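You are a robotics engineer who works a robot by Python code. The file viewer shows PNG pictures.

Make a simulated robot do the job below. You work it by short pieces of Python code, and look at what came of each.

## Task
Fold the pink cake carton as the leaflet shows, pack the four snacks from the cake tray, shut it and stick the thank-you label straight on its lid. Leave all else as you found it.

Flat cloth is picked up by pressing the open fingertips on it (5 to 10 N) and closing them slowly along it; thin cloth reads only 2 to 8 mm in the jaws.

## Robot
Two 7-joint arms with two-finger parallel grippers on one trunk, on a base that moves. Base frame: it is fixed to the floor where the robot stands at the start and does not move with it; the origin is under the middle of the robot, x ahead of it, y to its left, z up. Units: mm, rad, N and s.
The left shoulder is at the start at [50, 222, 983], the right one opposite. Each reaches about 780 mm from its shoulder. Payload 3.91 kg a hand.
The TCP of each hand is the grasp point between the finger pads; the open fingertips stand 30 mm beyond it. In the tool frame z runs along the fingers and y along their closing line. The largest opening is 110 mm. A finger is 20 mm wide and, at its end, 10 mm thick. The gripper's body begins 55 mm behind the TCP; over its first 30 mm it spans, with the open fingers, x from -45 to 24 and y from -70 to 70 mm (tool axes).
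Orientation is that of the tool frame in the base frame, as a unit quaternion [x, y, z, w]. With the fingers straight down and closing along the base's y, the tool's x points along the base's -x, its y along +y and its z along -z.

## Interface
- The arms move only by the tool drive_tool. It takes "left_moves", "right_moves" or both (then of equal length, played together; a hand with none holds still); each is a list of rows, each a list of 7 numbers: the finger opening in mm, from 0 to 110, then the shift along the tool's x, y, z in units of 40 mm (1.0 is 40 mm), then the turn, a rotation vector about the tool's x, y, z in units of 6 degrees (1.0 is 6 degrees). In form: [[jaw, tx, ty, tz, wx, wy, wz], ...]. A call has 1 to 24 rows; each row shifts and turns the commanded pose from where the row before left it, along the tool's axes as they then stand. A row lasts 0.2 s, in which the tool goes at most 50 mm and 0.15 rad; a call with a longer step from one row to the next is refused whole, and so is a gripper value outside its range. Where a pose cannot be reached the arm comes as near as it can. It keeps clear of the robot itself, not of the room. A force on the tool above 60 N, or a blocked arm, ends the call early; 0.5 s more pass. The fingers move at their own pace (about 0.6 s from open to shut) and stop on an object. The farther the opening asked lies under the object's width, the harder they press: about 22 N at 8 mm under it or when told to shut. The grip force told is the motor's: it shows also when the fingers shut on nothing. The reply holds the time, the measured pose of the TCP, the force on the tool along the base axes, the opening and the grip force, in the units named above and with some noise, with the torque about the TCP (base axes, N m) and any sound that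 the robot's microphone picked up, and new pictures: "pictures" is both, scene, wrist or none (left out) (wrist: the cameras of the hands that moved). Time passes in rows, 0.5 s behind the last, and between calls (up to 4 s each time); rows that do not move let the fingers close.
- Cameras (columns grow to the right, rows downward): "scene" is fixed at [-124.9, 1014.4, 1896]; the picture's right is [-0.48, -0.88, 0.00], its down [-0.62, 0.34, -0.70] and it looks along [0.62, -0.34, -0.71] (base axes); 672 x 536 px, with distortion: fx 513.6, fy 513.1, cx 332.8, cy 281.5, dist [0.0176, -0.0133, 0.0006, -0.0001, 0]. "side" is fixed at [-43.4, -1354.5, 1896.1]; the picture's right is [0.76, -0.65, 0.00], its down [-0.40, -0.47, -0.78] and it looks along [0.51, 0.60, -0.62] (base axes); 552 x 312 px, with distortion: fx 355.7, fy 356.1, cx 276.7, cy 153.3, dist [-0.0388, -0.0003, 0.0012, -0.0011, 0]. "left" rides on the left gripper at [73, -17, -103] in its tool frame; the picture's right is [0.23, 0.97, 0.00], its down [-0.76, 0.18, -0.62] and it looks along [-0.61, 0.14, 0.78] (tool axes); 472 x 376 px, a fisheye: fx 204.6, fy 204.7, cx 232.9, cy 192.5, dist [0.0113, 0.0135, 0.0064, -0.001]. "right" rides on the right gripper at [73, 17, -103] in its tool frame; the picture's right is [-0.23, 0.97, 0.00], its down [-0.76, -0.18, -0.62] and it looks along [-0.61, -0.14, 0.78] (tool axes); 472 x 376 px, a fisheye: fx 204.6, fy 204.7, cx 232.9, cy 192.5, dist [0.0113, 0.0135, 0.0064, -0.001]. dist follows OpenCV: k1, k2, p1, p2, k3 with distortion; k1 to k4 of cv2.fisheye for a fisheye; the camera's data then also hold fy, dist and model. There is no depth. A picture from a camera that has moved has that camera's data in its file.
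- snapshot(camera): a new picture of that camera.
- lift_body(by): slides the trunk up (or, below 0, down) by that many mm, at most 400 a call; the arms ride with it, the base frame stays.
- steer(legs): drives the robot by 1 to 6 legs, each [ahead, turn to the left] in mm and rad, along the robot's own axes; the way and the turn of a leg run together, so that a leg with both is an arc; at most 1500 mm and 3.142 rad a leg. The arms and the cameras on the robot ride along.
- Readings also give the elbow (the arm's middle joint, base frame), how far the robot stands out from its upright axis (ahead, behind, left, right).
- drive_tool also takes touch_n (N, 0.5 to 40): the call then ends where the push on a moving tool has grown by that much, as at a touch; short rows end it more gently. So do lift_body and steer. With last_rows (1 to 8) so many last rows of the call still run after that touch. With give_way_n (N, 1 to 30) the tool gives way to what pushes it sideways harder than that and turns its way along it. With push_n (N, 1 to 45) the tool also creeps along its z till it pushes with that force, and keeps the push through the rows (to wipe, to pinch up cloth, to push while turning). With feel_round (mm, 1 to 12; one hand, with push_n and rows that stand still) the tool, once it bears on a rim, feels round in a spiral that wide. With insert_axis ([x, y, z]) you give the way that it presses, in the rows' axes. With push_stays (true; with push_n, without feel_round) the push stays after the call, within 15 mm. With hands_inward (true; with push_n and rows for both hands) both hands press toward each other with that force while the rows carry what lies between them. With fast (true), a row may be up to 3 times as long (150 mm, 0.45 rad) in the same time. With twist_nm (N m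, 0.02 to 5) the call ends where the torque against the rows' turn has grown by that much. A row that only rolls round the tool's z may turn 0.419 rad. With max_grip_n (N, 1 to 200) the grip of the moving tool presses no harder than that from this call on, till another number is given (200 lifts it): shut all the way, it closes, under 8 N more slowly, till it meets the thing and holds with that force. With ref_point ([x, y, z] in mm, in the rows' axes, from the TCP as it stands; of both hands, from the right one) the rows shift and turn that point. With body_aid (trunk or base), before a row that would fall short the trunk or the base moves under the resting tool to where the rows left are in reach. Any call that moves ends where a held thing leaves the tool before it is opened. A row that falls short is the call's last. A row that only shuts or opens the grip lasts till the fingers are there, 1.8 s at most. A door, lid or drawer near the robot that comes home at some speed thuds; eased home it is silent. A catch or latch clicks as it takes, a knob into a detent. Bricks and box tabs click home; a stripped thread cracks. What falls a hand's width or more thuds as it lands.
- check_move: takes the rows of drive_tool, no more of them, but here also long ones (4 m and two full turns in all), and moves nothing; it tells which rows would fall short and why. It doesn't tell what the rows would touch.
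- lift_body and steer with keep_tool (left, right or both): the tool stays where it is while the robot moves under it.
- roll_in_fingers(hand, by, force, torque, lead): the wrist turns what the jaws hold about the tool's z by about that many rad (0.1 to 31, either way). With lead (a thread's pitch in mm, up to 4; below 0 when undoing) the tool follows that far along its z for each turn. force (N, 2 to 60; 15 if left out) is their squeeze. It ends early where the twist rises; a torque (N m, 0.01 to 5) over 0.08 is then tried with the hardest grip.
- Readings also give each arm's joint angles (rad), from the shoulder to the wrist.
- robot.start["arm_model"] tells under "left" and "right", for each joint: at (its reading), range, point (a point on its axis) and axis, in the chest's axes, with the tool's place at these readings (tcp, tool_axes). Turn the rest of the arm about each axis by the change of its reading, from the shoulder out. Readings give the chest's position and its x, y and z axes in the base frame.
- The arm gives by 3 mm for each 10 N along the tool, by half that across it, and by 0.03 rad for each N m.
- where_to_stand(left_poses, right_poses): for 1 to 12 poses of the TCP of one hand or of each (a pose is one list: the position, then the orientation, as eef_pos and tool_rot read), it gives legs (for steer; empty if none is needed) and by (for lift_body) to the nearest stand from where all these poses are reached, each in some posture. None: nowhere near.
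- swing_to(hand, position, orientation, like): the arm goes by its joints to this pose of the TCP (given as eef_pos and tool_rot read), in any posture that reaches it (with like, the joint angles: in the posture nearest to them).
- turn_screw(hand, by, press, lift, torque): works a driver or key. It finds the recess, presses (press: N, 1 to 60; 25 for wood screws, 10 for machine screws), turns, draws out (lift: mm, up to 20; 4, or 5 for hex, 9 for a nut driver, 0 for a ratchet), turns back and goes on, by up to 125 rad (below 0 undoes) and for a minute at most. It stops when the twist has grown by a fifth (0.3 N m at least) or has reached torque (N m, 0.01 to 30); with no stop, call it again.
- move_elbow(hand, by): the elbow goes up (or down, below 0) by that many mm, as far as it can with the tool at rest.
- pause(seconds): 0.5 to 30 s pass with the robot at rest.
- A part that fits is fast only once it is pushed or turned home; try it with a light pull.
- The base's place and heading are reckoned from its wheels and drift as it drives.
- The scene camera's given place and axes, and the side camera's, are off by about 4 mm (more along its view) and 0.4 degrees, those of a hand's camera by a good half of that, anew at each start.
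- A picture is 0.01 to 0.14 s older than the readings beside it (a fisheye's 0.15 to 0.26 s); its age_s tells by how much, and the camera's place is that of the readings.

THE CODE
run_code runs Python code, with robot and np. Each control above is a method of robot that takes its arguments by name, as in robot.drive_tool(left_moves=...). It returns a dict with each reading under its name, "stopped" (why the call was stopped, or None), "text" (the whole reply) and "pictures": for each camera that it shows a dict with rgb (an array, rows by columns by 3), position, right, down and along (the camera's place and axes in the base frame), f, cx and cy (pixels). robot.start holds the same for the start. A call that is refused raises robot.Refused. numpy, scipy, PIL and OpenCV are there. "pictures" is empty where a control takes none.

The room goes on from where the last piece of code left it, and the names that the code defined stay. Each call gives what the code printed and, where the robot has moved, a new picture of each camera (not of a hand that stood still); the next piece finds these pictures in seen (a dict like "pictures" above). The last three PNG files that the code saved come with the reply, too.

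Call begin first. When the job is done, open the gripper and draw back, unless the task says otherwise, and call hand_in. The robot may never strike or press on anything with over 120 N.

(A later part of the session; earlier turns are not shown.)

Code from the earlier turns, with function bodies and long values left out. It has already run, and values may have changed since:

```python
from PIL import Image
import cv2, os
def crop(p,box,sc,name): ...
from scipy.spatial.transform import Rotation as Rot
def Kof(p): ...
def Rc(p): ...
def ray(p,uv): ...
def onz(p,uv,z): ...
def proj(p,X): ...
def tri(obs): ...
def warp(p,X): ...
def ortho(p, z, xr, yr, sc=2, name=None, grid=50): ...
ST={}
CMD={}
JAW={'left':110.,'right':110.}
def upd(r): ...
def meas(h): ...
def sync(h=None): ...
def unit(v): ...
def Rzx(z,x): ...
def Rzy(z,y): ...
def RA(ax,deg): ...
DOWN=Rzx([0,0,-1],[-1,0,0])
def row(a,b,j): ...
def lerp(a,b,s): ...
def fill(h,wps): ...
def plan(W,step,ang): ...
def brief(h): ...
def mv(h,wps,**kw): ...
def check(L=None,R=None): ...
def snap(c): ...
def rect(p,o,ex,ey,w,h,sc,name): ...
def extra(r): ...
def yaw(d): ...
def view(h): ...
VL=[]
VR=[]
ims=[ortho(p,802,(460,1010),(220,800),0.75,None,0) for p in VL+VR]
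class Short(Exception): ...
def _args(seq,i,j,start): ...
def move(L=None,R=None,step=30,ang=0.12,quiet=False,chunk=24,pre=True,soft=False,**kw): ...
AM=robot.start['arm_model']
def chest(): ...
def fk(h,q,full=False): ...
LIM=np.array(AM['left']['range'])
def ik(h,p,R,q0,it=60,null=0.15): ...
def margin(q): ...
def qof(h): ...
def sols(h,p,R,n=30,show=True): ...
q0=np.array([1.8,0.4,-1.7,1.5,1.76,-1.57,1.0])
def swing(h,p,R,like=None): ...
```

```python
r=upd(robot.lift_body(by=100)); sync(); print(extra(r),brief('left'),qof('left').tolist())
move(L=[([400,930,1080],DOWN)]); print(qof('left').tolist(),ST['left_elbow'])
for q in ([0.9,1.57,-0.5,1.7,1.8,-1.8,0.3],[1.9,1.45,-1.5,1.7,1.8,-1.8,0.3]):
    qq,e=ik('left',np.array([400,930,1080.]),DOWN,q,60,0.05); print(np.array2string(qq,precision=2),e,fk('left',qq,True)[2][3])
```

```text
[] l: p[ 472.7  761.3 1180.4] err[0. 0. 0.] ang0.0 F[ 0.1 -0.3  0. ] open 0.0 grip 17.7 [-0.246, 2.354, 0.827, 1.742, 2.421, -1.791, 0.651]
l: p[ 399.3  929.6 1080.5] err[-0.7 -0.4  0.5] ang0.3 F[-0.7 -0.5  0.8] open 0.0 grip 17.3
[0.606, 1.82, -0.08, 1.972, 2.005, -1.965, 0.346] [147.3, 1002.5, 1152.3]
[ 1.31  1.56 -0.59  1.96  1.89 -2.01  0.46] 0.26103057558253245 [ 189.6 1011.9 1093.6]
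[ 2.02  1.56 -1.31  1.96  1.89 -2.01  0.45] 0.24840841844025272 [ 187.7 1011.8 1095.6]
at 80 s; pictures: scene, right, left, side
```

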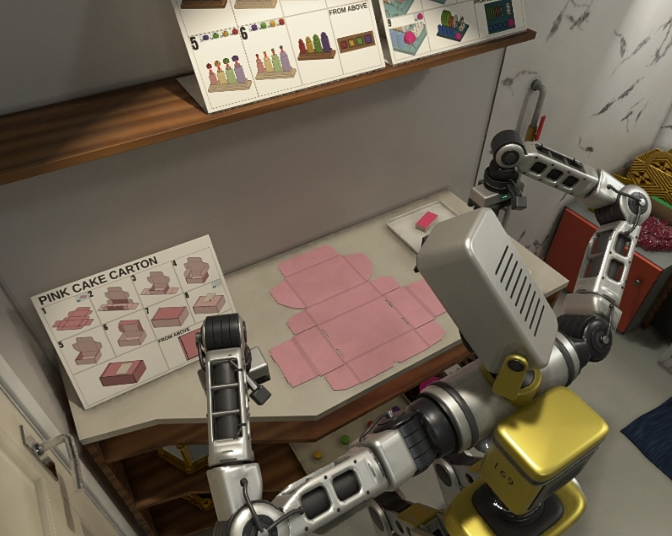

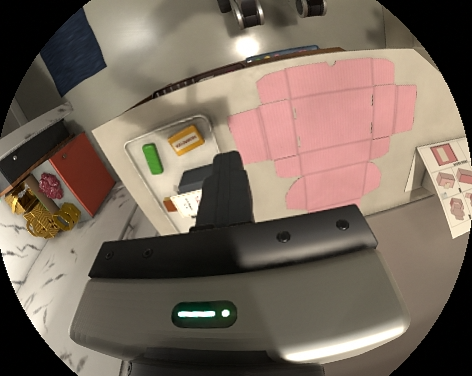

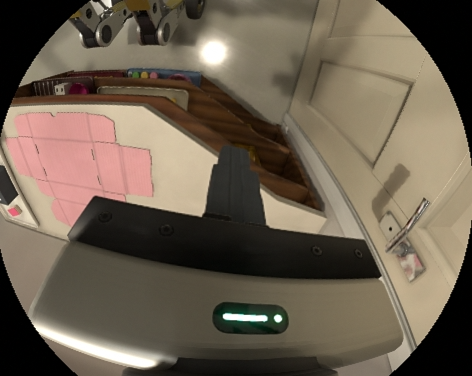

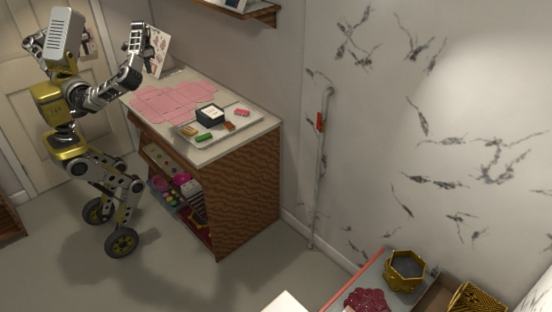

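```python
swing('left',[440,880,980],DOWN,[1.9,1.35,-1.6,1.8,1.8,-1.8,0.3])
move(L=[([560,720,960],DOWN)],R=[([540,280,980],DOWN)]); print(qof('left').tolist(),ST['left_elbow'],qof('right').tolist(),ST['right_elbow'])
```

```text
left [ 1.69  1.55 -1.36  2.15  1.76 -1.84  0.57] 0.0
[] l: p[439.8 880.1 979.5] err[-0.2  0.1 -0.5] ang0.3 F[ 0.7 -0.1  0.5] open 0.0 grip 17.5 [1.012, 1.538, -0.693, 2.15, 1.737, -1.85, 0.574]
l: p[561.  718.8 960.5] err[ 1.  -1.2  0.5] ang0.3 F[ 0.5  0.2 -0.2] open 0.0 grip 17.3
r: p[540.8 281.7 980.9] err[0.8 1.7 0.9] ang0.3 F[ 0.6 -0.3 -0.5] open 0.2 grip 17.6
[1.48, 0.848, -1.26, 1.876, 1.588, -1.822, 0.967] [382.3, 937.4, 1078.0] [2.105, 1.0, -1.929, 2.056, 1.868, -1.527, 1.058] [380.4, 38.1, 1177.2]
at 84 s; pictures: scene, right, left, side
```

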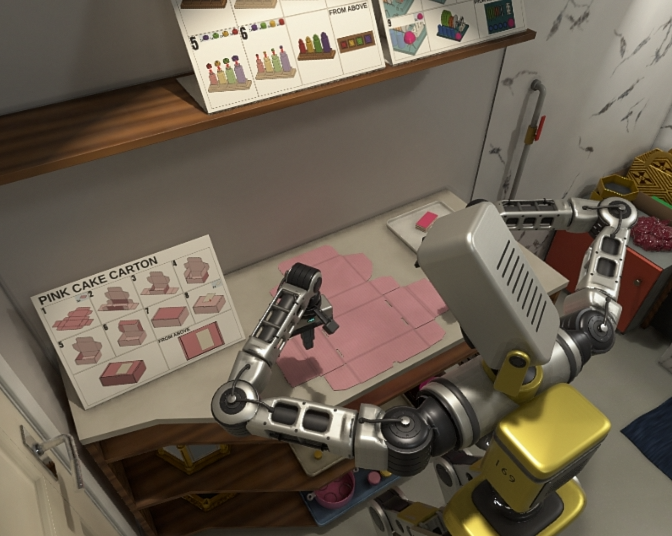

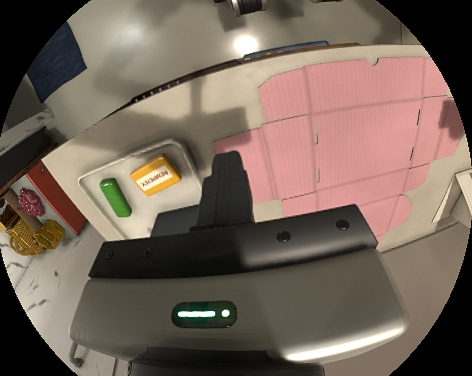

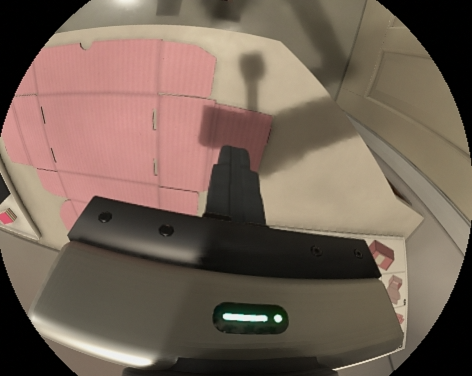

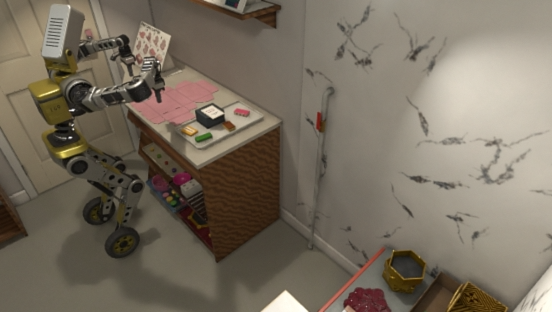

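```python
VL=[VL[0],VL[3],VL[4]]; VR=[VR[0],VR[1],VR[4]]
move(L=[([560,760,980],DOWN)],R=[([520,200,1000],DOWN)])
for pos,Rm in [([620,560,960],DOWN),([620,600,900],yaw(-50)@DOWN),([640,540,980],yaw(-100)@DOWN),([620,560,920],yaw(50)@DOWN),([640,600,930],RA([0,1,0],-20)@DOWN),([620,660,900],RA([1,0,0],-25)@yaw(-90)@DOWN)]:
    try: move(L=[(pos,Rm)]); VL.append(view('left'))
    except Short as e: print(e)
move(L=[([560,800,980],DOWN)])
for pos,Rm in [([620,460,960],DOWN),([620,420,900],yaw(50)@DOWN),([640,470,980],yaw(100)@DOWN),([620,450,920],yaw(-50)@DOWN),([640,420,930],RA([0,1,0],-20)@DOWN),([620,360,900],RA([1,0,0],25)@yaw(90)@DOWN)]:
    try: move(R=[(pos,Rm)]); VR.append(view('right'))
    except Short as e: print(e)
move(R=[([560,260,980],DOWN)])
print(len(VL),len(VR))
ortho(VL[3],802,(470,800),(230,790),2.8,'a.png')
ortho(VL[2],802,(690,1010),(300,720),3,'b.png')
```

```text
l: p[560.  759.4 980.5] err[ 0.  -0.6  0.5] ang0.3 F[-0.7 -0.3  0.4] open 0.0 grip 17.4
r: p[ 521.4  200.8 1001.5] err[1.4 0.8 1.5] ang0.4 F[ 0.  -0.4  0.6] open 0.2 grip 17.4
l: p[619.  560.5 959.1] err[-1.   0.5 -0.9] ang0.4 F[-0.1 -0.2 -0.5] open 0.0 grip 17.1
l: p[621.6 599.  899.6] err[ 1.6 -1.  -0.4] ang0.2 F[ 0.2  0.2 -0.2] open 0.0 grip 17.9
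l: p[641.4 538.8 979.6] err[ 1.4 -1.2 -0.4] ang0.3 F[ 0.4  0.6 -0.5] open 0.0 grip 17.2
l: p[619.4 559.5 920.1] err[-0.6 -0.5  0.1] ang0.3 F[ 1.1 -0.1 -0.3] open 0.0 grip 17.5
l: p[639.6 599.7 929.4] err[-0.4 -0.3 -0.6] ang0.2 F[ 0.2  0.3 -0.3] open 0.0 grip 17.8
l: p[620.9 659.5 900.2] err[ 0.9 -0.5  0.2] ang0.2 F[-1.   1.3 -0.1] open 0.0 grip 17.2
l: p[559.  801.4 980.8] err[-1.   1.4  0.8] ang0.4 F[-0.2  0.6  0. ] open 0.0 grip 18.0
r: p[621.4 461.7 963.1] err[1.4 1.7 3.1] ang0.2 F[ 0.5 -0.2  0.1] open 0.2 grip 17.1
r: p[621.5 421.  902.2] err[1.5 1.  2.2] ang0.5 F[ 0.1 -0.9  0.1] open 0.2 grip 17.2
r: p[640.2 472.4 982.8] err[0.2 2.4 2.8] ang0.3 F[ 0.4  0.4 -0.5] open 0.2 grip 17.3
r: p[620.8 450.9 922.5] err[0.8 0.9 2.5] ang0.2 F[-0.2 -0.3  0.6] open 0.2 grip 17.1
r: p[640.8 422.  932.2] err[0.8 2.  2.2] ang0.2 F[ 0.3  0.1 -0.2] open 0.2 grip 17.4
r: p[620.7 362.  903.9] err[0.7 2.  3.9] ang0.3 F[0.2 0.1 0.1] open 0.2 grip 16.8
r: p[559.4 261.7 981.5] err[-0.6  1.7  1.5] ang0.3 F[-0.3 -0.7  0.3] open 0.2 grip 17.5
9 9
at 131 s; pictures: scene, right, left, side, a.png, b.png
```

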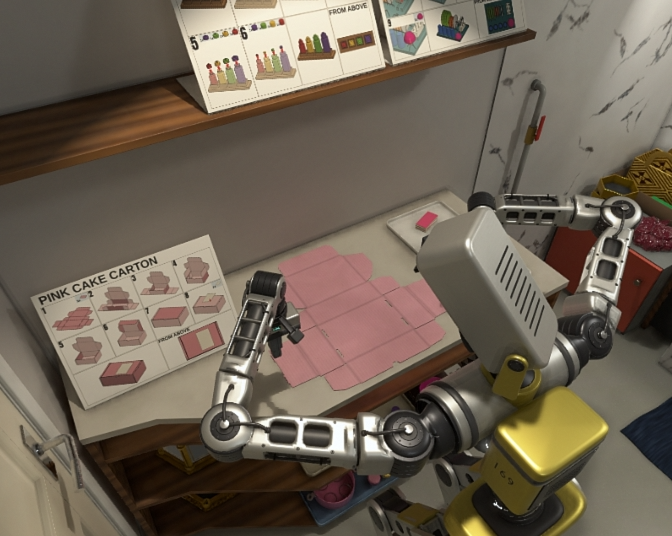

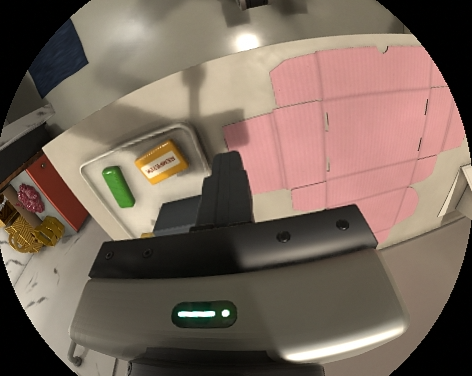

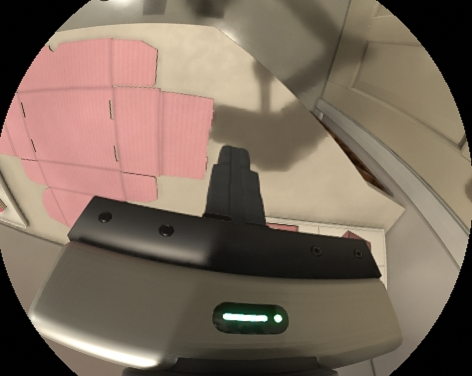

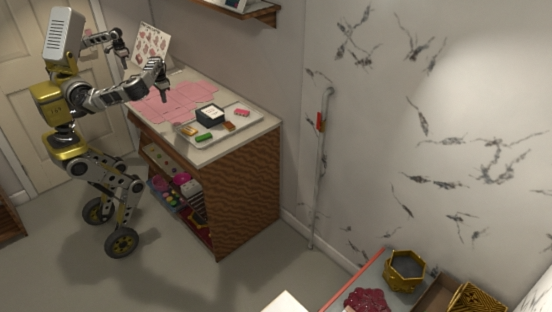

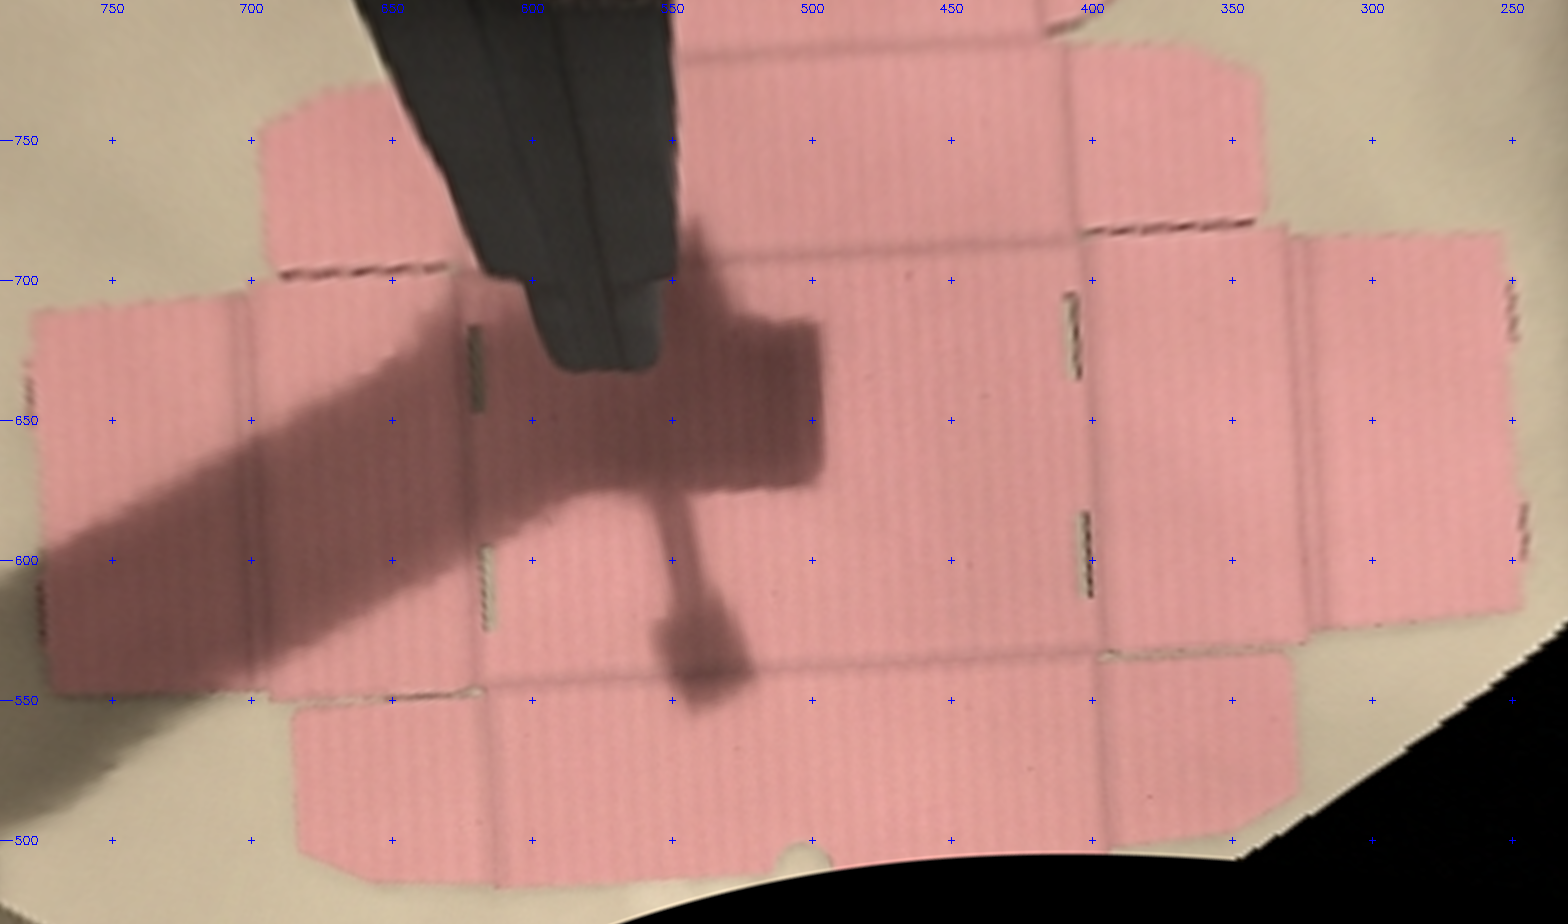

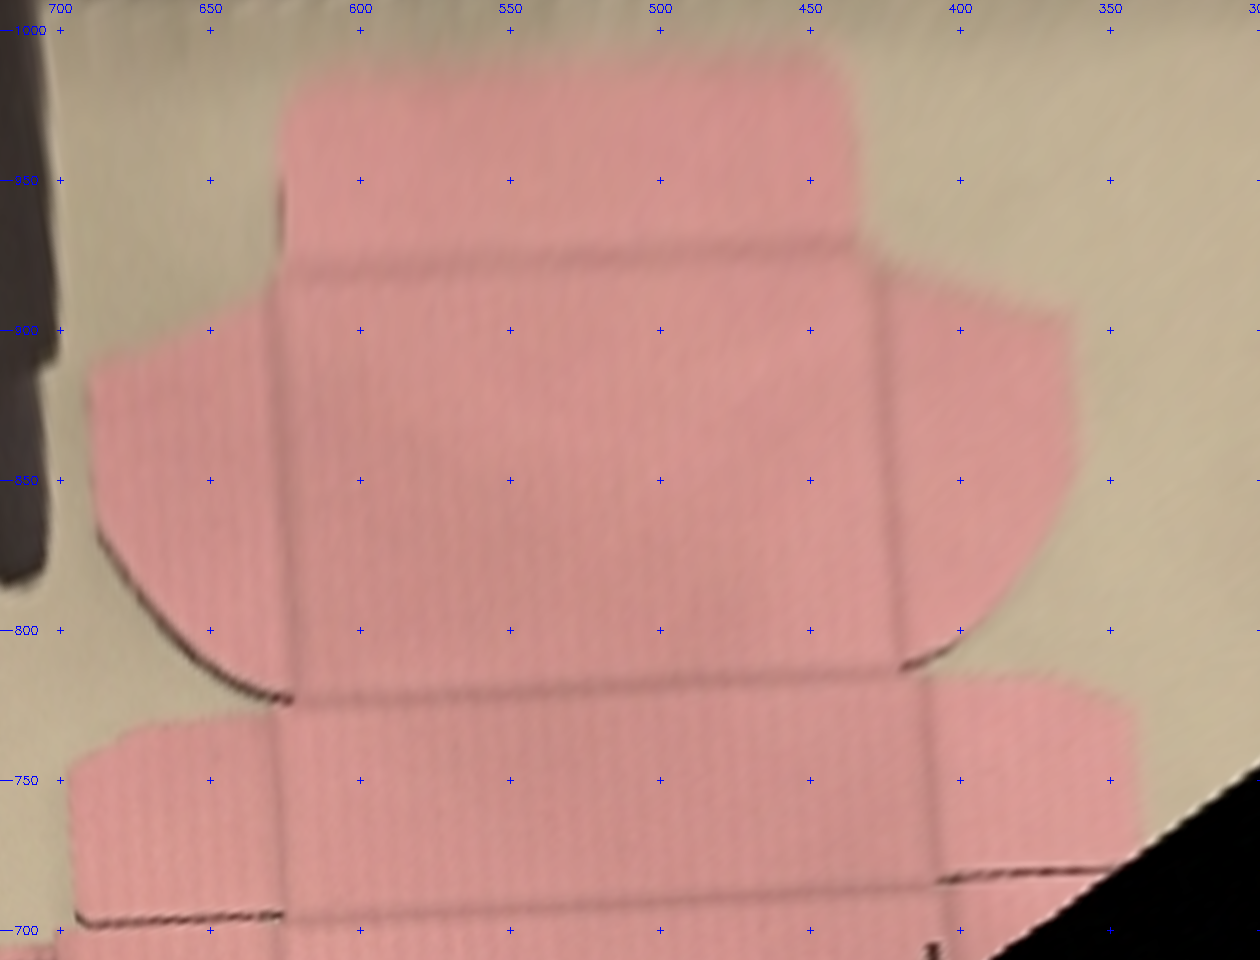

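```python
from scipy.optimize import least_squares
from scipy.ndimage import gaussian_filter1d
ZT=800.4; ZB=802.0
CAL={k:np.zeros(6) for k in ('left','right','scene','side')}
def cal(p,h,c=None):
    c=CAL[h] if c is None else c
    q=dict(p);R=Rc(p);q['position']=np.array(p['position'])+R@c[:3];R2=R@Rot.from_rotvec(c[3:]/1000).as_matrix()
    q['right'],q['down'],q['along']=R2.T;return q
def b2w(B,uv):
    uv=np.array(uv,float);c,s_=np.cos(B[2]),np.sin(B[2])
    x=B[0]+c*uv[...,0]-s_*uv[...,1];y=B[1]+s_*uv[...,0]+c*uv[...,1]
    z=ZT+uv[...,2] if uv.shape[-1]==3 else ZB+0*x
    return np.stack([x,y,z],-1)
def w2b(B,X):
    X=np.array(X,float);c,s_=np.cos(B[2]),np.sin(B[2]);dx=X[...,0]-B[0];dy=X[...,1]-B[1]
    return np.stack([c*dx+s_*dy,-s_*dx+c*dy,X[...,2]-ZT],-1)
# lines: axis, param index, sign, positions along
par=np.array([74,146,288,113,109,102,189.])
LN=[(0,0,-1,np.arange(-90,91,20)),(0,0,1,np.arange(-90,91,20)),(0,1,1,np.arange(-90,91,20)),(0,2,1,np.arange(-80,81,20))]
for sg in (1,-1):
    LN+=[(1,3,sg,[-12,0,12,-64,64]),(1,4,sg,[-130,-110,-90,90,110,130]),(1,5,sg,np.arange(165,275,20))]
def ridge(p,B,lines,par,rng=7):
    out=[]
    t=np.arange(-rng-5,rng+5.01,0.5);a=np.arange(-7,7.1,1)
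    for li,(ax,pi,sg,ps) in enumerate(lines):
        for s_ in ps:
            g=np.zeros((len(a),len(t),2));g[...,ax]=sg*par[pi]+t[None];g[...,1-ax]=s_+a[:,None]
            X=b2w(B,g);im=warp(p,X).astype(float)
            if (im[...,0]-im[...,1]).min()<15 or im[...,0].min()<60: continue
            f=np.log(im.mean(2).mean(0)); 
            if abs(f[0]-f[-1])>0.08: continue
            d=gaussian_filter1d(f,3.5,order=2)[10:-10];k=d.argmax()
            if k==0 or k==len(d)-1 or d[k]<0.0008: continue
            off=t[10+k]+0.5*0.5*(d[k-1]-d[k+1])/(d[k-1]-2*d[k]+d[k+1])
            q=np.zeros(2);q[ax]=sg*par[pi]+off;q[1-ax]=s_
            out.append((li,proj(p,b2w(B,q))))
    return out
def rays(p,uv):
    uv=np.array(uv,float).reshape(-1,1,2)
    n=(cv2.fisheye.undistortPoints if p['model']=='fisheye' else cv2.undistortPoints)(uv,Kof(p),np.array(p['dist'],float))[:,0]
    return np.c_[n,np.ones(len(n))]
B=np.array([635.5,511.5,0.055])
views=[('left',p) for p in VL]+[('right',p) for p in VR]
for it in range(2):
    OB=[]
    for h,p in views:
        o=ridge(cal(p,h),B,LN,par,7 if it==0 else 4)
        if o: OB.append((h,p,np.array([x[0] for x in o]),rays(p,[x[1] for x in o])))
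    def res(x):
        out=[]
        for h,p,li,n in OB:
            q=cal(p,h,x[:6] if h=='left' else x[6:12]);d=n@Rc(q).T;X=q['position']+d*((ZB-q['position'][2])/d[:,2])[:,None]
            b=w2b(x[12:15],X);ax=np.array([LN[i][0] for i in li]);tv=np.array([LN[i][2]*x[15+LN[i][1]] for i in li])
            w=250/np.linalg.norm(X-q['position'],axis=1)
            out.append((b[np.arange(len(li)),ax]-tv)*w)
        return np.concatenate(out+[x[:12]/np.array([2,2,2,4,4,4]*2)*0.5])
    x0=np.r_[CAL['left'],CAL['right'],B,par]
    f=least_squares(res,x0,loss='soft_l1',f_scale=0.5,x_scale=np.r_[np.ones(14),0.01,np.ones(7)])
    print(len(f.fun),np.std(res(x0)),np.std(f.fun),np.median(abs(f.fun)))
    CAL['left']=f.x[:6];CAL['right']=f.x[6:12];B=f.x[12:15];par=f.x[15:]
    print(CAL,B[:2],B[2],par)
def bortho(p,B,ur,vr,w=1.6,sc=3,name=None,grid=20):
    us=np.arange(ur[1],ur[0],-1/sc);vs=np.arange(vr[1],vr[0],-1/sc)
    g=np.stack(np.broadcast_arrays(us[:,None],vs[None,:],w+0*us[:,None]),-1);im=warp(p,b2w(B,g)).copy()
    if grid:
        for u in range(int(np.ceil(ur[0]/grid))*grid,int(ur[1]),grid):
            r_=int(round((ur[1]-u)*sc));cv2.putText(im,str(u),(0,r_+4),0,0.4,(0,0,255),1)
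            for v in range(int(np.ceil(vr[0]/grid))*grid,int(vr[1]),grid): cv2.drawMarker(im,(int(round((vr[1]-v)*sc)),r_),(0,0,255),cv2.MARKER_CROSS,4,1)
        for v in range(int(np.ceil(vr[0]/grid))*grid,int(vr[1]),grid): cv2.putText(im,str(v),(int((vr[1]-v)*sc)-12,12),0,0.4,(0,0,255),1)
    if name: Image.fromarray(im).save(name)
    return im
bortho(cal(VL[4],'left'),B,(-170,160),(-20,280),1.6,4,'a.png');
bortho(cal(VL[2],'left'),B,(120,380),(-190,190),1.6,3,'b.png');
```

```text
777 2.182566779193525 0.5387211907357858 0.3065481179997501
{'left': array([ 1.1,  0.6, -0.1, -3.1, -4.2,  0.5]), 'right': array([ 2.9, -2.4, -5.7, -6.3,  1.2, -2.3]), 'scene': array([0., 0., 0., 0., 0., 0.]), 'side': array([0., 0., 0., 0., 0., 0.])} [635.9 511.2] 0.05287780718470079 [ 74.1 147.  292.1 112.8 109.8 101.9 189. ]
824 0.5336391636851473 0.5306210601692414 0.2930565058283551
{'left': array([ 1.1,  0.6, -0.1, -3.3, -4.2,  0.6]), 'right': array([ 2.9, -2.4, -5.8, -6.2,  1.3, -2.2]), 'scene': array([0., 0., 0., 0., 0., 0.]), 'side': array([0., 0., 0., 0., 0., 0.])} [635.9 511.2] 0.05283795218994962 [ 74.1 147.  292.1 112.8 109.8 101.9 189. ]
at 131 s; pictures: a.png, b.png
```

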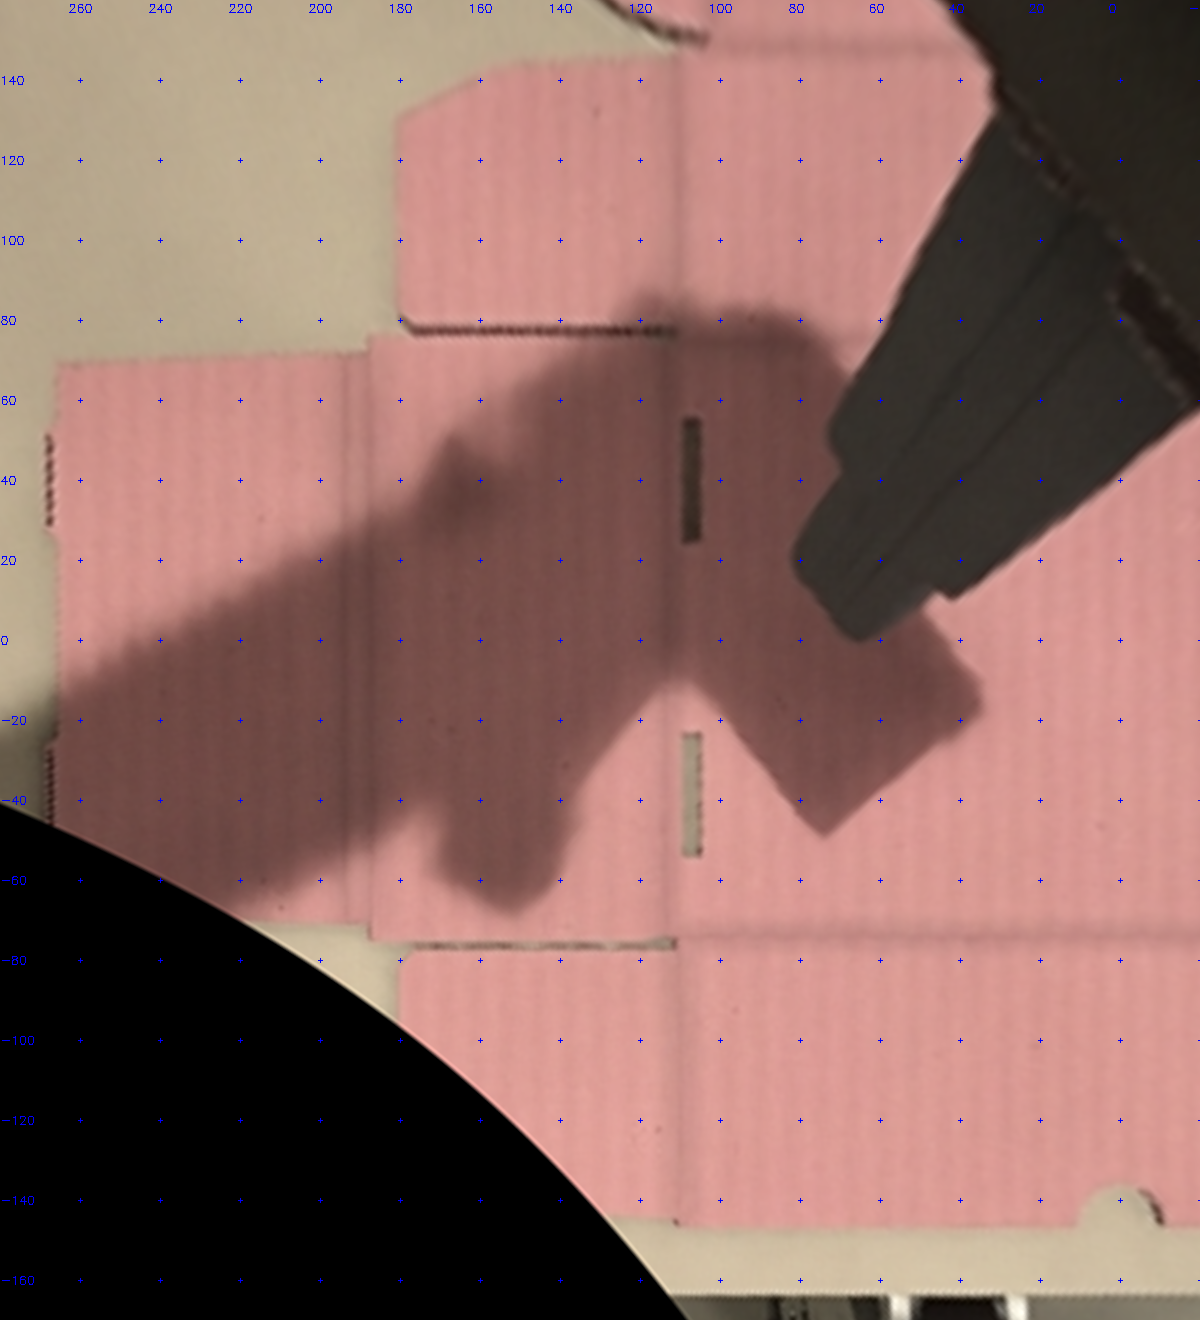

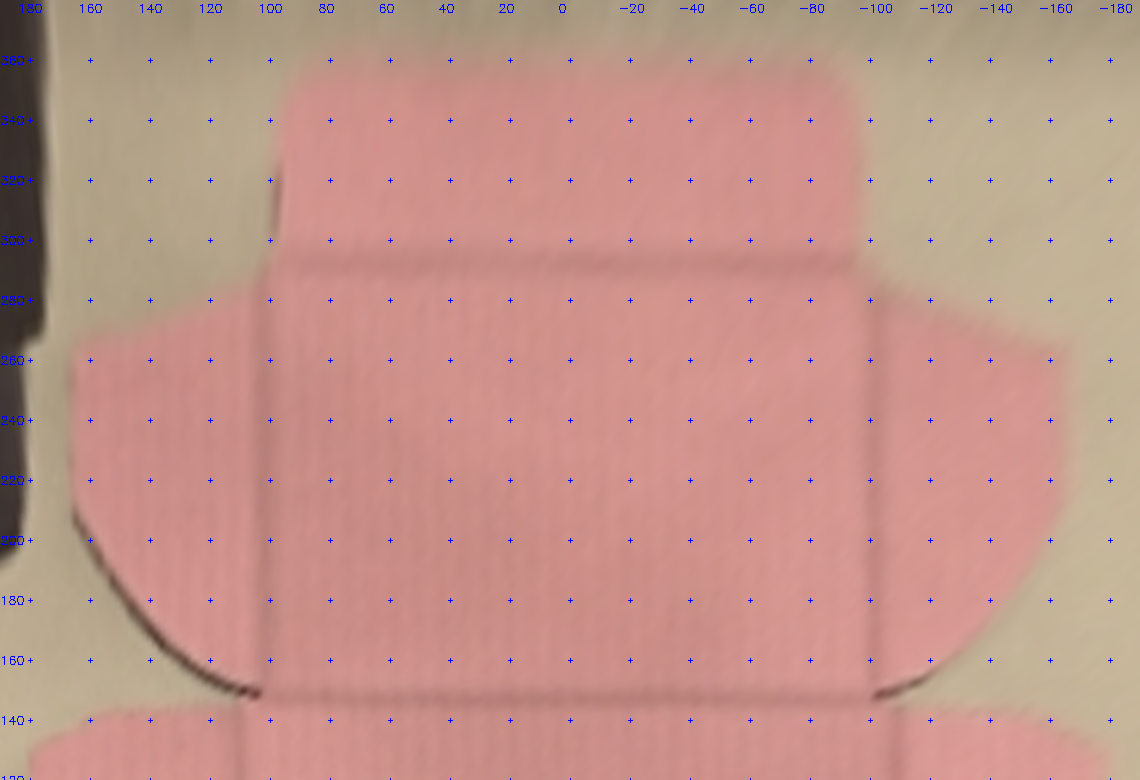

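```python
B0=B.copy()
def view(h):
    upd(robot.pause(seconds=0.5)); p=robot.snapshot(camera=h)['pictures'][h]; p=cal(p,h); return p
# scene camera correction
ps=snap('scene')
q=dict(ps); off=np.array([3.,11.,0]); CAL['scene'][:3]=Rc(ps).T@off
for it in range(2):
    o=ridge(cal(ps,'scene'),B,LN,par,7 if it==0 else 4); li=np.array([x[0] for x in o]); n=rays(ps,[x[1] for x in o]); c0=CAL['scene'].copy()
    def res(x):
        q=cal(ps,'scene',x);d=n@Rc(q).T;X=q['position']+d*((ZB-q['position'][2])/d[:,2])[:,None]
        b=w2b(B,X);ax=np.array([LN[i][0] for i in li]);tv=np.array([LN[i][2]*par[LN[i][1]] for i in li])
        return np.r_[b[np.arange(len(li)),ax]-tv,x/np.array([8,8,8,7,7,10])]
    f=least_squares(res,c0,loss='soft_l1'); CAL['scene']=f.x; print(len(li),np.std(f.fun),f.x)
move(R=[([600,480,900],yaw(90)@DOWN,40)],L=[([600,700,960],RA([1,0,0],-70)@yaw(-90)@DOWN,110)])
move(L=[([600,640,960],None)])
pl=view('left')
p_,R_=meas('right')
rect(pl,p_+R_@np.array([0,110,-220]),R_@[0,-1,0],R_@[0,0,1],220,270,4,'a.png');
```

```text
64 0.40494421346868104 [  2.7   4.4  -8.8   3.5 -11.5  -2.7]
72 0.3607998015514175 [  3.6   6.1  -9.1   4.7 -12.1  -2.6]
l: p[600.6 699.3 960.7] err[ 0.6 -0.7  0.7] ang0.5 F[-0.2  0.1  0.3] open 110.2 grip 0.1
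r: p[601.1 482.1 904.4] err[1.1 2.1 4.4] ang0.4 F[-0.2  0.9  0. ] open 40.0 grip 0.1
l: p[599.8 640.5 962.1] err[-0.2  0.5  2.1] ang0.4 F[-1.6 -0.1  0.7] open 110.2 grip 0.1
at 136 s; pictures: scene, right, left, side, a.png
```

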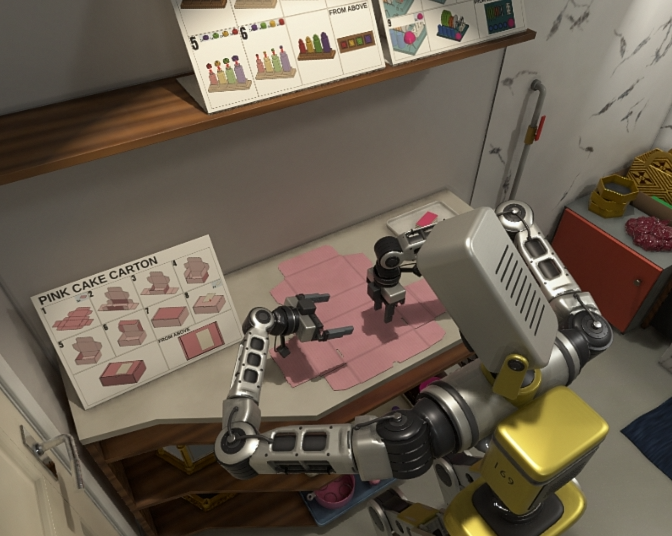

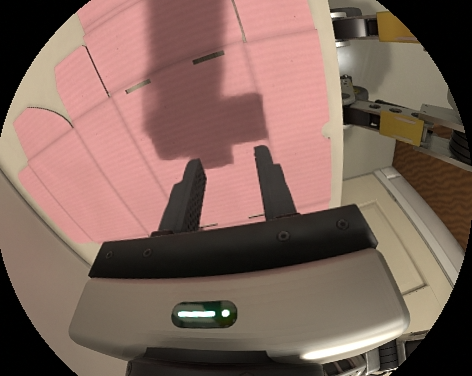

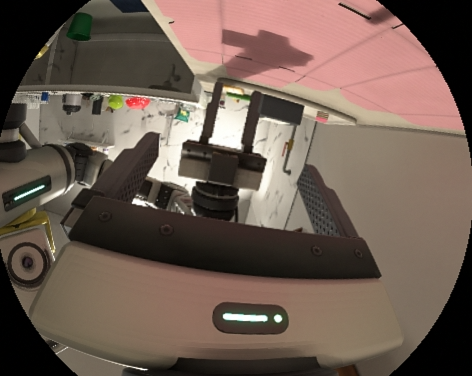

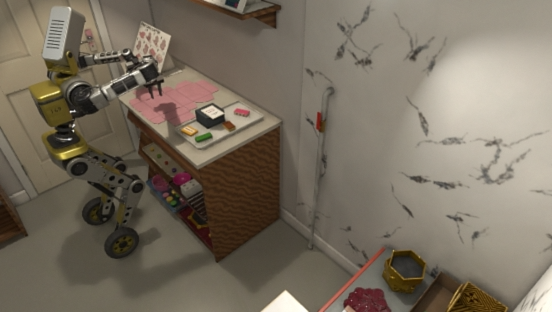

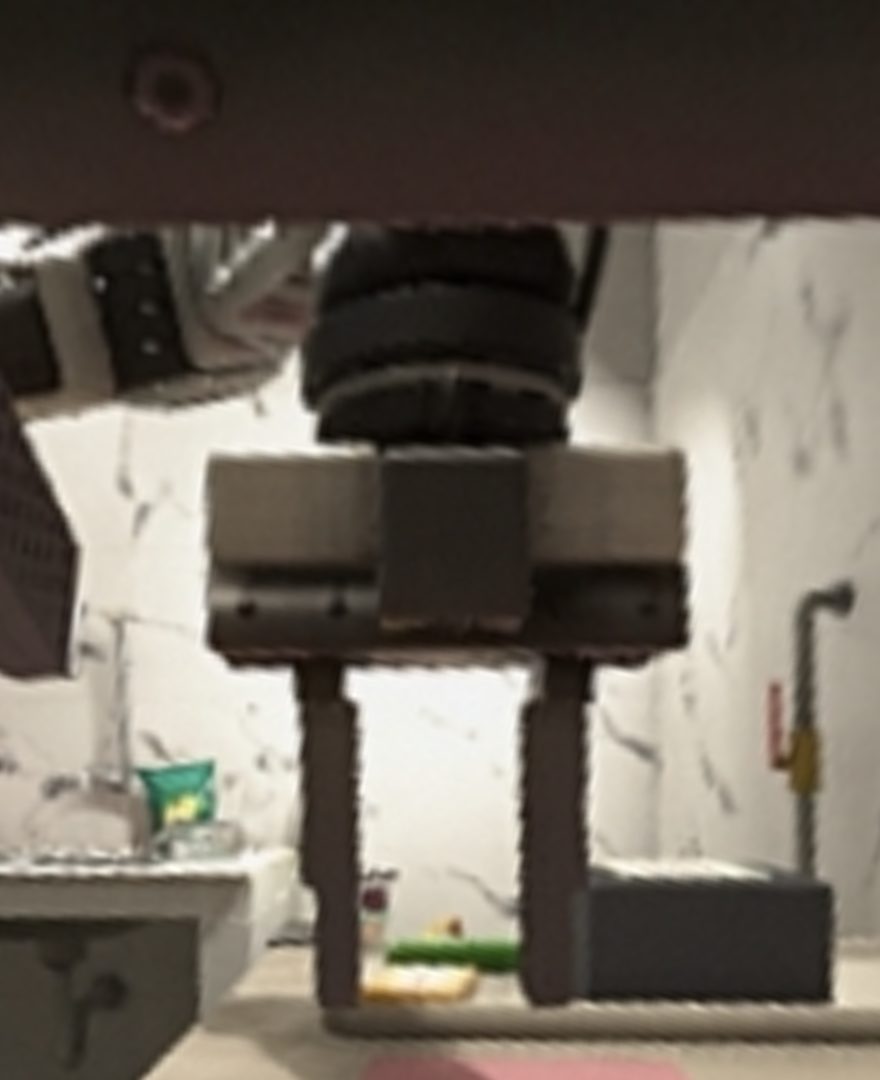

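```python
def RB(R): return yaw(np.degrees(B[2]))@R
def T(uvw,R,j=None,off=(0,0,30)):
    Rw=RB(R); return (b2w(B,np.array(uvw,float))-Rw@np.array(off,float),Rw,j)
def tipb(h,off=(0,0,30)):
    p,R=meas(h); return w2b(B,p+R@np.array(off,float))
def Fb(h): return yaw(-np.degrees(B[2]))@np.array(ST[h+'_force'])
def rest(t=0.6): upd(robot.pause(seconds=t))
def settle(h):
    rest(0.5); tgt=CMD[h]; sync(h); mv(h,[(tgt[0],tgt[1])],quiet=True,pre=False)
def st(h,off=(0,0,30)): print(h[0],'tip',tipb(h,off),'F',Fb(h),'open',ST[h+'_opening'],'grip',ST[h+'_grip_force'])
def press(h,n,rows=6,stay=True):
    r=upd(robot.drive_tool(**{h+'_moves':[[JAW[h],0,0,0,0,0,0]]*rows},push_n=n,push_stays=stay)); sync(h); print(extra(r)); st(h); return r
move(L=[([560,700,960],None,0),T([-160.5,55,60],DOWN,0)])
RH=yaw(90)@DOWN
move(R=[T([10,-50,30],RH,90)]); settle('right')
move(R=[T([10,-50,5],RH,90)],step=10)
move(R=[T([10,-50,-3],RH,90)],step=1.5,touch_n=3,soft=True); st('right')
press('right',15)
move(L=[T([-160.5,55,15],DOWN,0)]); settle('left')
move(L=[T([-160.5,55,4],DOWN,0)],step=10)
move(L=[T([-160.5,55,-3],DOWN,0)],step=1,touch_n=2.5,soft=True); rest(1); st('left'); st('right')
```

```text
l: p[473.5 556.9 892.2] err[ 0.8 -0.8  1.8] ang0.1 F[-0.3 -0.4  0.6] open 0.2 grip 17.4
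r: p[650.3 461.9 864.7] err[1.8 0.1 4.3] ang0.3 F[ 0.3 -0.3  0.3] open 90.3 grip 0.1
r: p[646.9 462.6 836. ] err[-1.6  0.8  0.6] ang0.6 F[0.7 0.2 0. ] open 90.3 grip 0.1
  >> ["stopped in row 4 (right hand): the force on the tool changed by as much as was asked; the commanded pose now lies on the row's line, as far along as the tool got"]
r: p[648.1 463.2 833.3] err[0. 0. 0.] ang0.0 F[ 0.1 -0.8  0.1] open 90.3 grip 0.1
r tip [  9.7 -48.3   2.9] F [ 0.1 -0.8  0.1] open 90.3 grip 0.1
[]
r tip [  9.6 -48.2   2.7] F [-1.3 -2.7 13.9] open 90.3 grip 0.1
l: p[475.7 558.6 846.2] err[3.  0.9 0.8] ang0.3 F[ 0.3 -0.6 -0.7] open 0.2 grip 17.4
l: p[470.9 556.7 835.5] err[-1.8 -1.   1.1] ang0.4 F[-0.5 -0.5  0.4] open 0.2 grip 17.0
l: p[471.6 556.8 830.6] err[-1.1 -0.9  3.2] ang0.4 F[-1.8  0.1  1. ] open 0.2 grip 17.2
l tip [-161.2   54.2    0.2] F [-1.7 -1.6  2.1] open 0.2 grip 17.4
r tip [  9.6 -48.2   2.7] F [-2.5 -2.3 15.8] open 90.3 grip 0.1
at 152 s; pictures: scene, right, left, side
```

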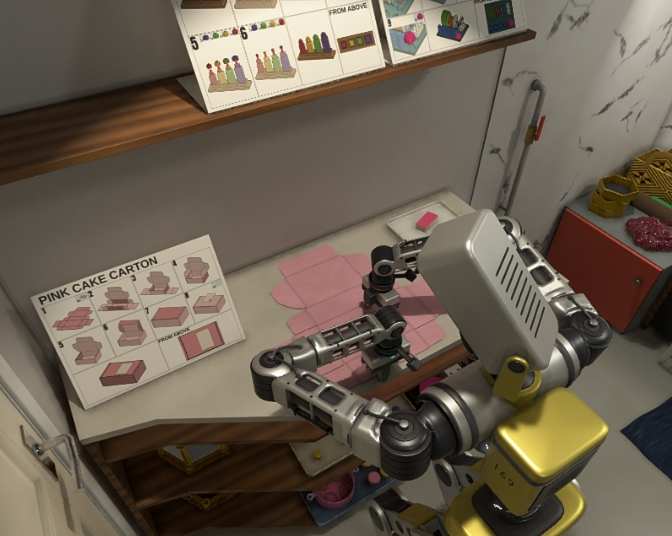

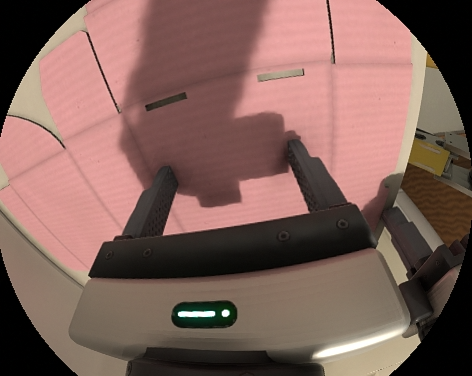

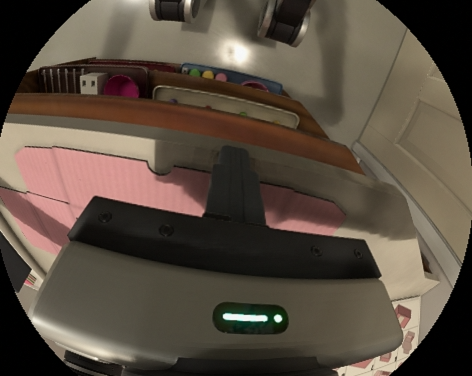

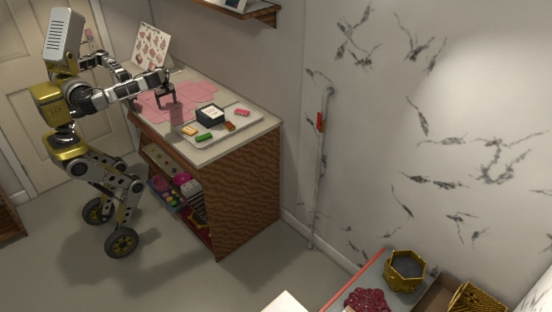

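```python
def dmove(h,d,hold=3,jaw=None,**kw):
    # small relative shift in box axes, then still rows for a mean force
    p,R=CMD[h]; p2=p+yaw(np.degrees(B[2]))@np.array(d,float)
    return mv(h,[(p2,R,jaw)]+[(None,None)]*hold,quiet=True,pre=False,**kw)
for i in range(10):
    dmove('left',[1,0,0]); st('left')
    if Fb('left')[0]<-6: break
st('right')
```

```text
l tip [-161.2   54.3    0.2] F [-0.8  0.5  4.7] open 0.2 grip 17.7
l tip [-161.    55.5   -1.2] F [-2.   0.4  3.7] open 0.2 grip 17.4
l tip [-161.3   55.4    0.2] F [-1.6  0.7  4.6] open 0.2 grip 17.5
l tip [-159.2   54.3   -0.5] F [-1.3  0.3  1.1] open 0.2 grip 16.8
l tip [-159.2   54.3   -0.5] F [-0.   1.5  1. ] open 0.2 grip 16.8
l tip [-157.5   52.5    0.4] F [-0.7  0.   1.8] open 0.2 grip 17.0
l tip [-157.2   52.7    0.4] F [-3.2  0.4  1.7] open 0.2 grip 17.4
l tip [-157.2   52.7    0.4] F [-3.6 -0.   1.9] open 0.2 grip 17.0
l tip [-156.5   53.1    0.2] F [-4.4  1.1  3. ] open 0.2 grip 17.2
l tip [-153.9   53.    -0.1] F [-4.7 -0.6  2.7] open 0.2 grip 17.2
r tip [ 10.  -48.6   2.4] F [-0.9 -1.5 14.2] open 90.2 grip 0.1
at 161 s; pictures: scene, left, side
```

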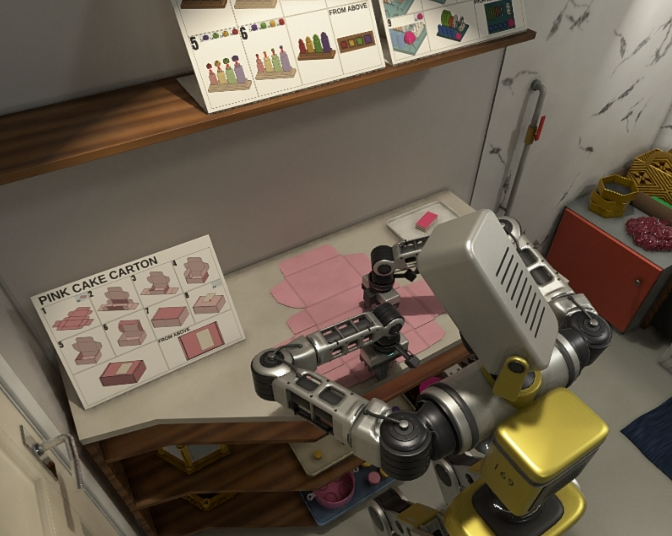

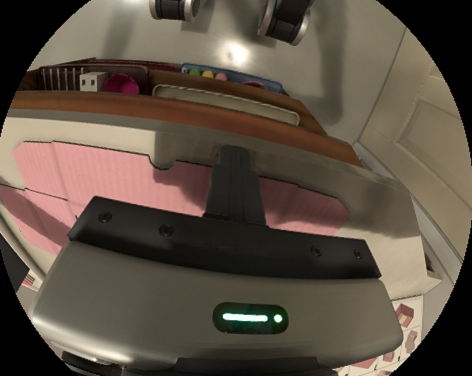

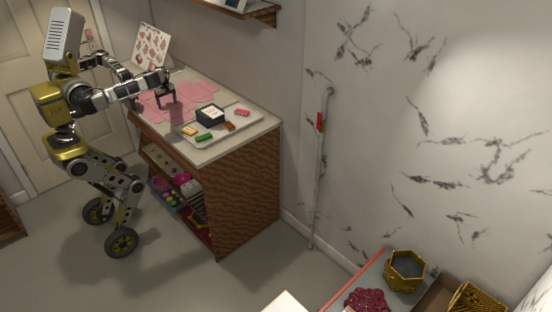

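```python
for i in range(5):
    dmove('left',[1,0,0.2]); st('left')
    if Fb('left')[0]<-7: break
st('right')
```

```text
l tip [-153.3   53.3   -0.1] F [-6.2  0.9  2.9] open 0.2 grip 17.6
l tip [-153.    54.7   -1.4] F [-7.2  2.2  2.7] open 0.2 grip 17.1
r tip [ 10.1 -48.5   3.7] F [ 0.3 -0.7 14.4] open 90.0 grip 0.0
at 163 s; pictures: scene, side
```

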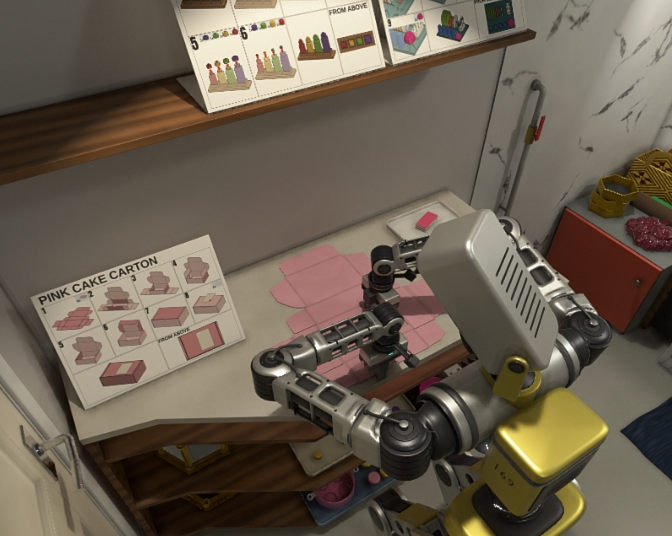

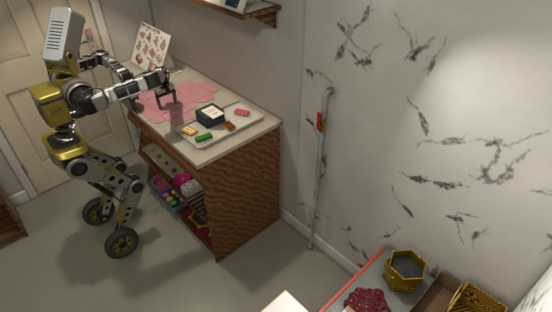

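```python
for d in ([0,0,3],[0,0,3],[0.3,0,4],[0.6,0,5],[1.1,0,5]):
    dmove('left',d); st('left')
st('right')
```

```text
l tip [-154.    55.     0.8] F [-5.1  0.3  0.1] open 0.2 grip 17.7
l tip [-153.8   54.1    3.4] F [-4.2  1.7 -0.3] open 0.2 grip 17.3
l tip [-149.5   54.1    8.5] F [ 0.9  0.2 -0.7] open 0.2 grip 17.8
l tip [-150.1   54.2   13.4] F [-0.2  0.  -0.2] open 0.2 grip 17.5
l tip [-149.5   55.    17.9] F [ 0.4 -0.4  0.2] open 0.2 grip 17.2
r tip [ 10.3 -48.3   3.7] F [-0.1 -0.6 14.9] open 90.0 grip 0.1
at 167 s; pictures: scene, left, side
```

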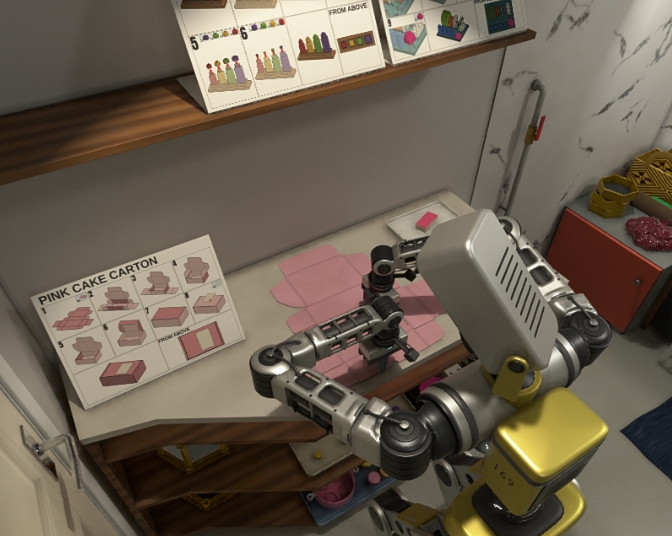

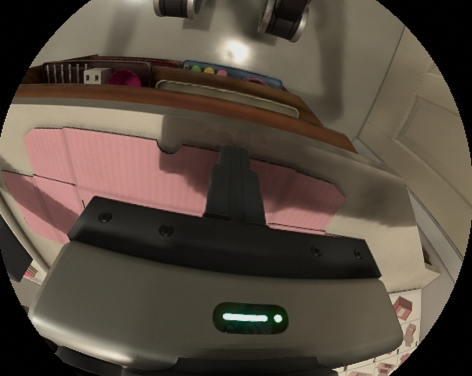

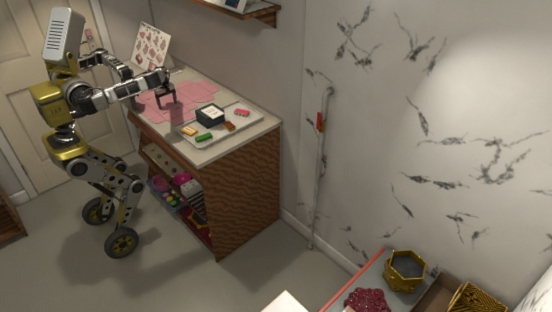

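```python
move(L=[T([-170,120,80],DOWN,0)])
p,R=CMD['right']
r=move(R=[(p+yaw(np.degrees(B[2]))@np.array([-50,0,0]),R),(None,None),(None,None)],step=5,push_n=7,push_stays=True,pre=False); sync('right'); st('right')
pr=view('right'); pl=view('left')
def fitB(ps,B,lines=None,rng=7):
    lines=lines or LN; B=np.array(B,float)
    for it in range(2):
        OB=[]
        for p in ps:
            o=ridge(p,B,lines,par,rng if it==0 else 4)
            if o:
                d=rays(p,[x[1] for x in o])@Rc(p).T;X=p['position']+d*((ZB-p['position'][2])/d[:,2])[:,None]
                OB+=[(x[0],X[i]) for i,x in enumerate(o)]
        ax=np.array([lines[i][0] for i,_ in OB]);tv=np.array([lines[i][2]*par[lines[i][1]] for i,_ in OB]);X=np.array([x for _,x in OB])
        f=least_squares(lambda b:w2b(b,X)[np.arange(len(X)),ax]-tv,B,loss='soft_l1',f_scale=0.5,x_scale=[1,1,0.01]);B=f.x
    print('fit n',(ax==0).sum(),(ax==1).sum(),'med',np.median(abs(f.fun)).round(2),B[:2],round(B[2],4));return B
Bg=B.copy();Bg[:2]+=-48*np.array([np.cos(B[2]),np.sin(B[2])])
bortho(pl,Bg,(-170,160),(-200,280),1.6,2.5,'a.png');
fitB([pl,pr],Bg)
```

```text
l: p[456.3 622.  912.3] err[-3.5 -0.1  1.9] ang0.2 F[ 0.  -0.9 -0.2] open 0.2 grip 17.3
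r: p[599.5 462.  833.4] err[1.3 1.3 0.3] ang0.2 F[ 1.4 -0.3  7.2] open 90.0 grip 0.0
r tip [-39. -47.   3.] F [ 1.4 -0.4  7.2] open 90.0 grip 0.0
fit n 0 15 med 0.15 [602.8 510.3] 0.0243
at 172 s; pictures: scene, right, left, side, a.png
```

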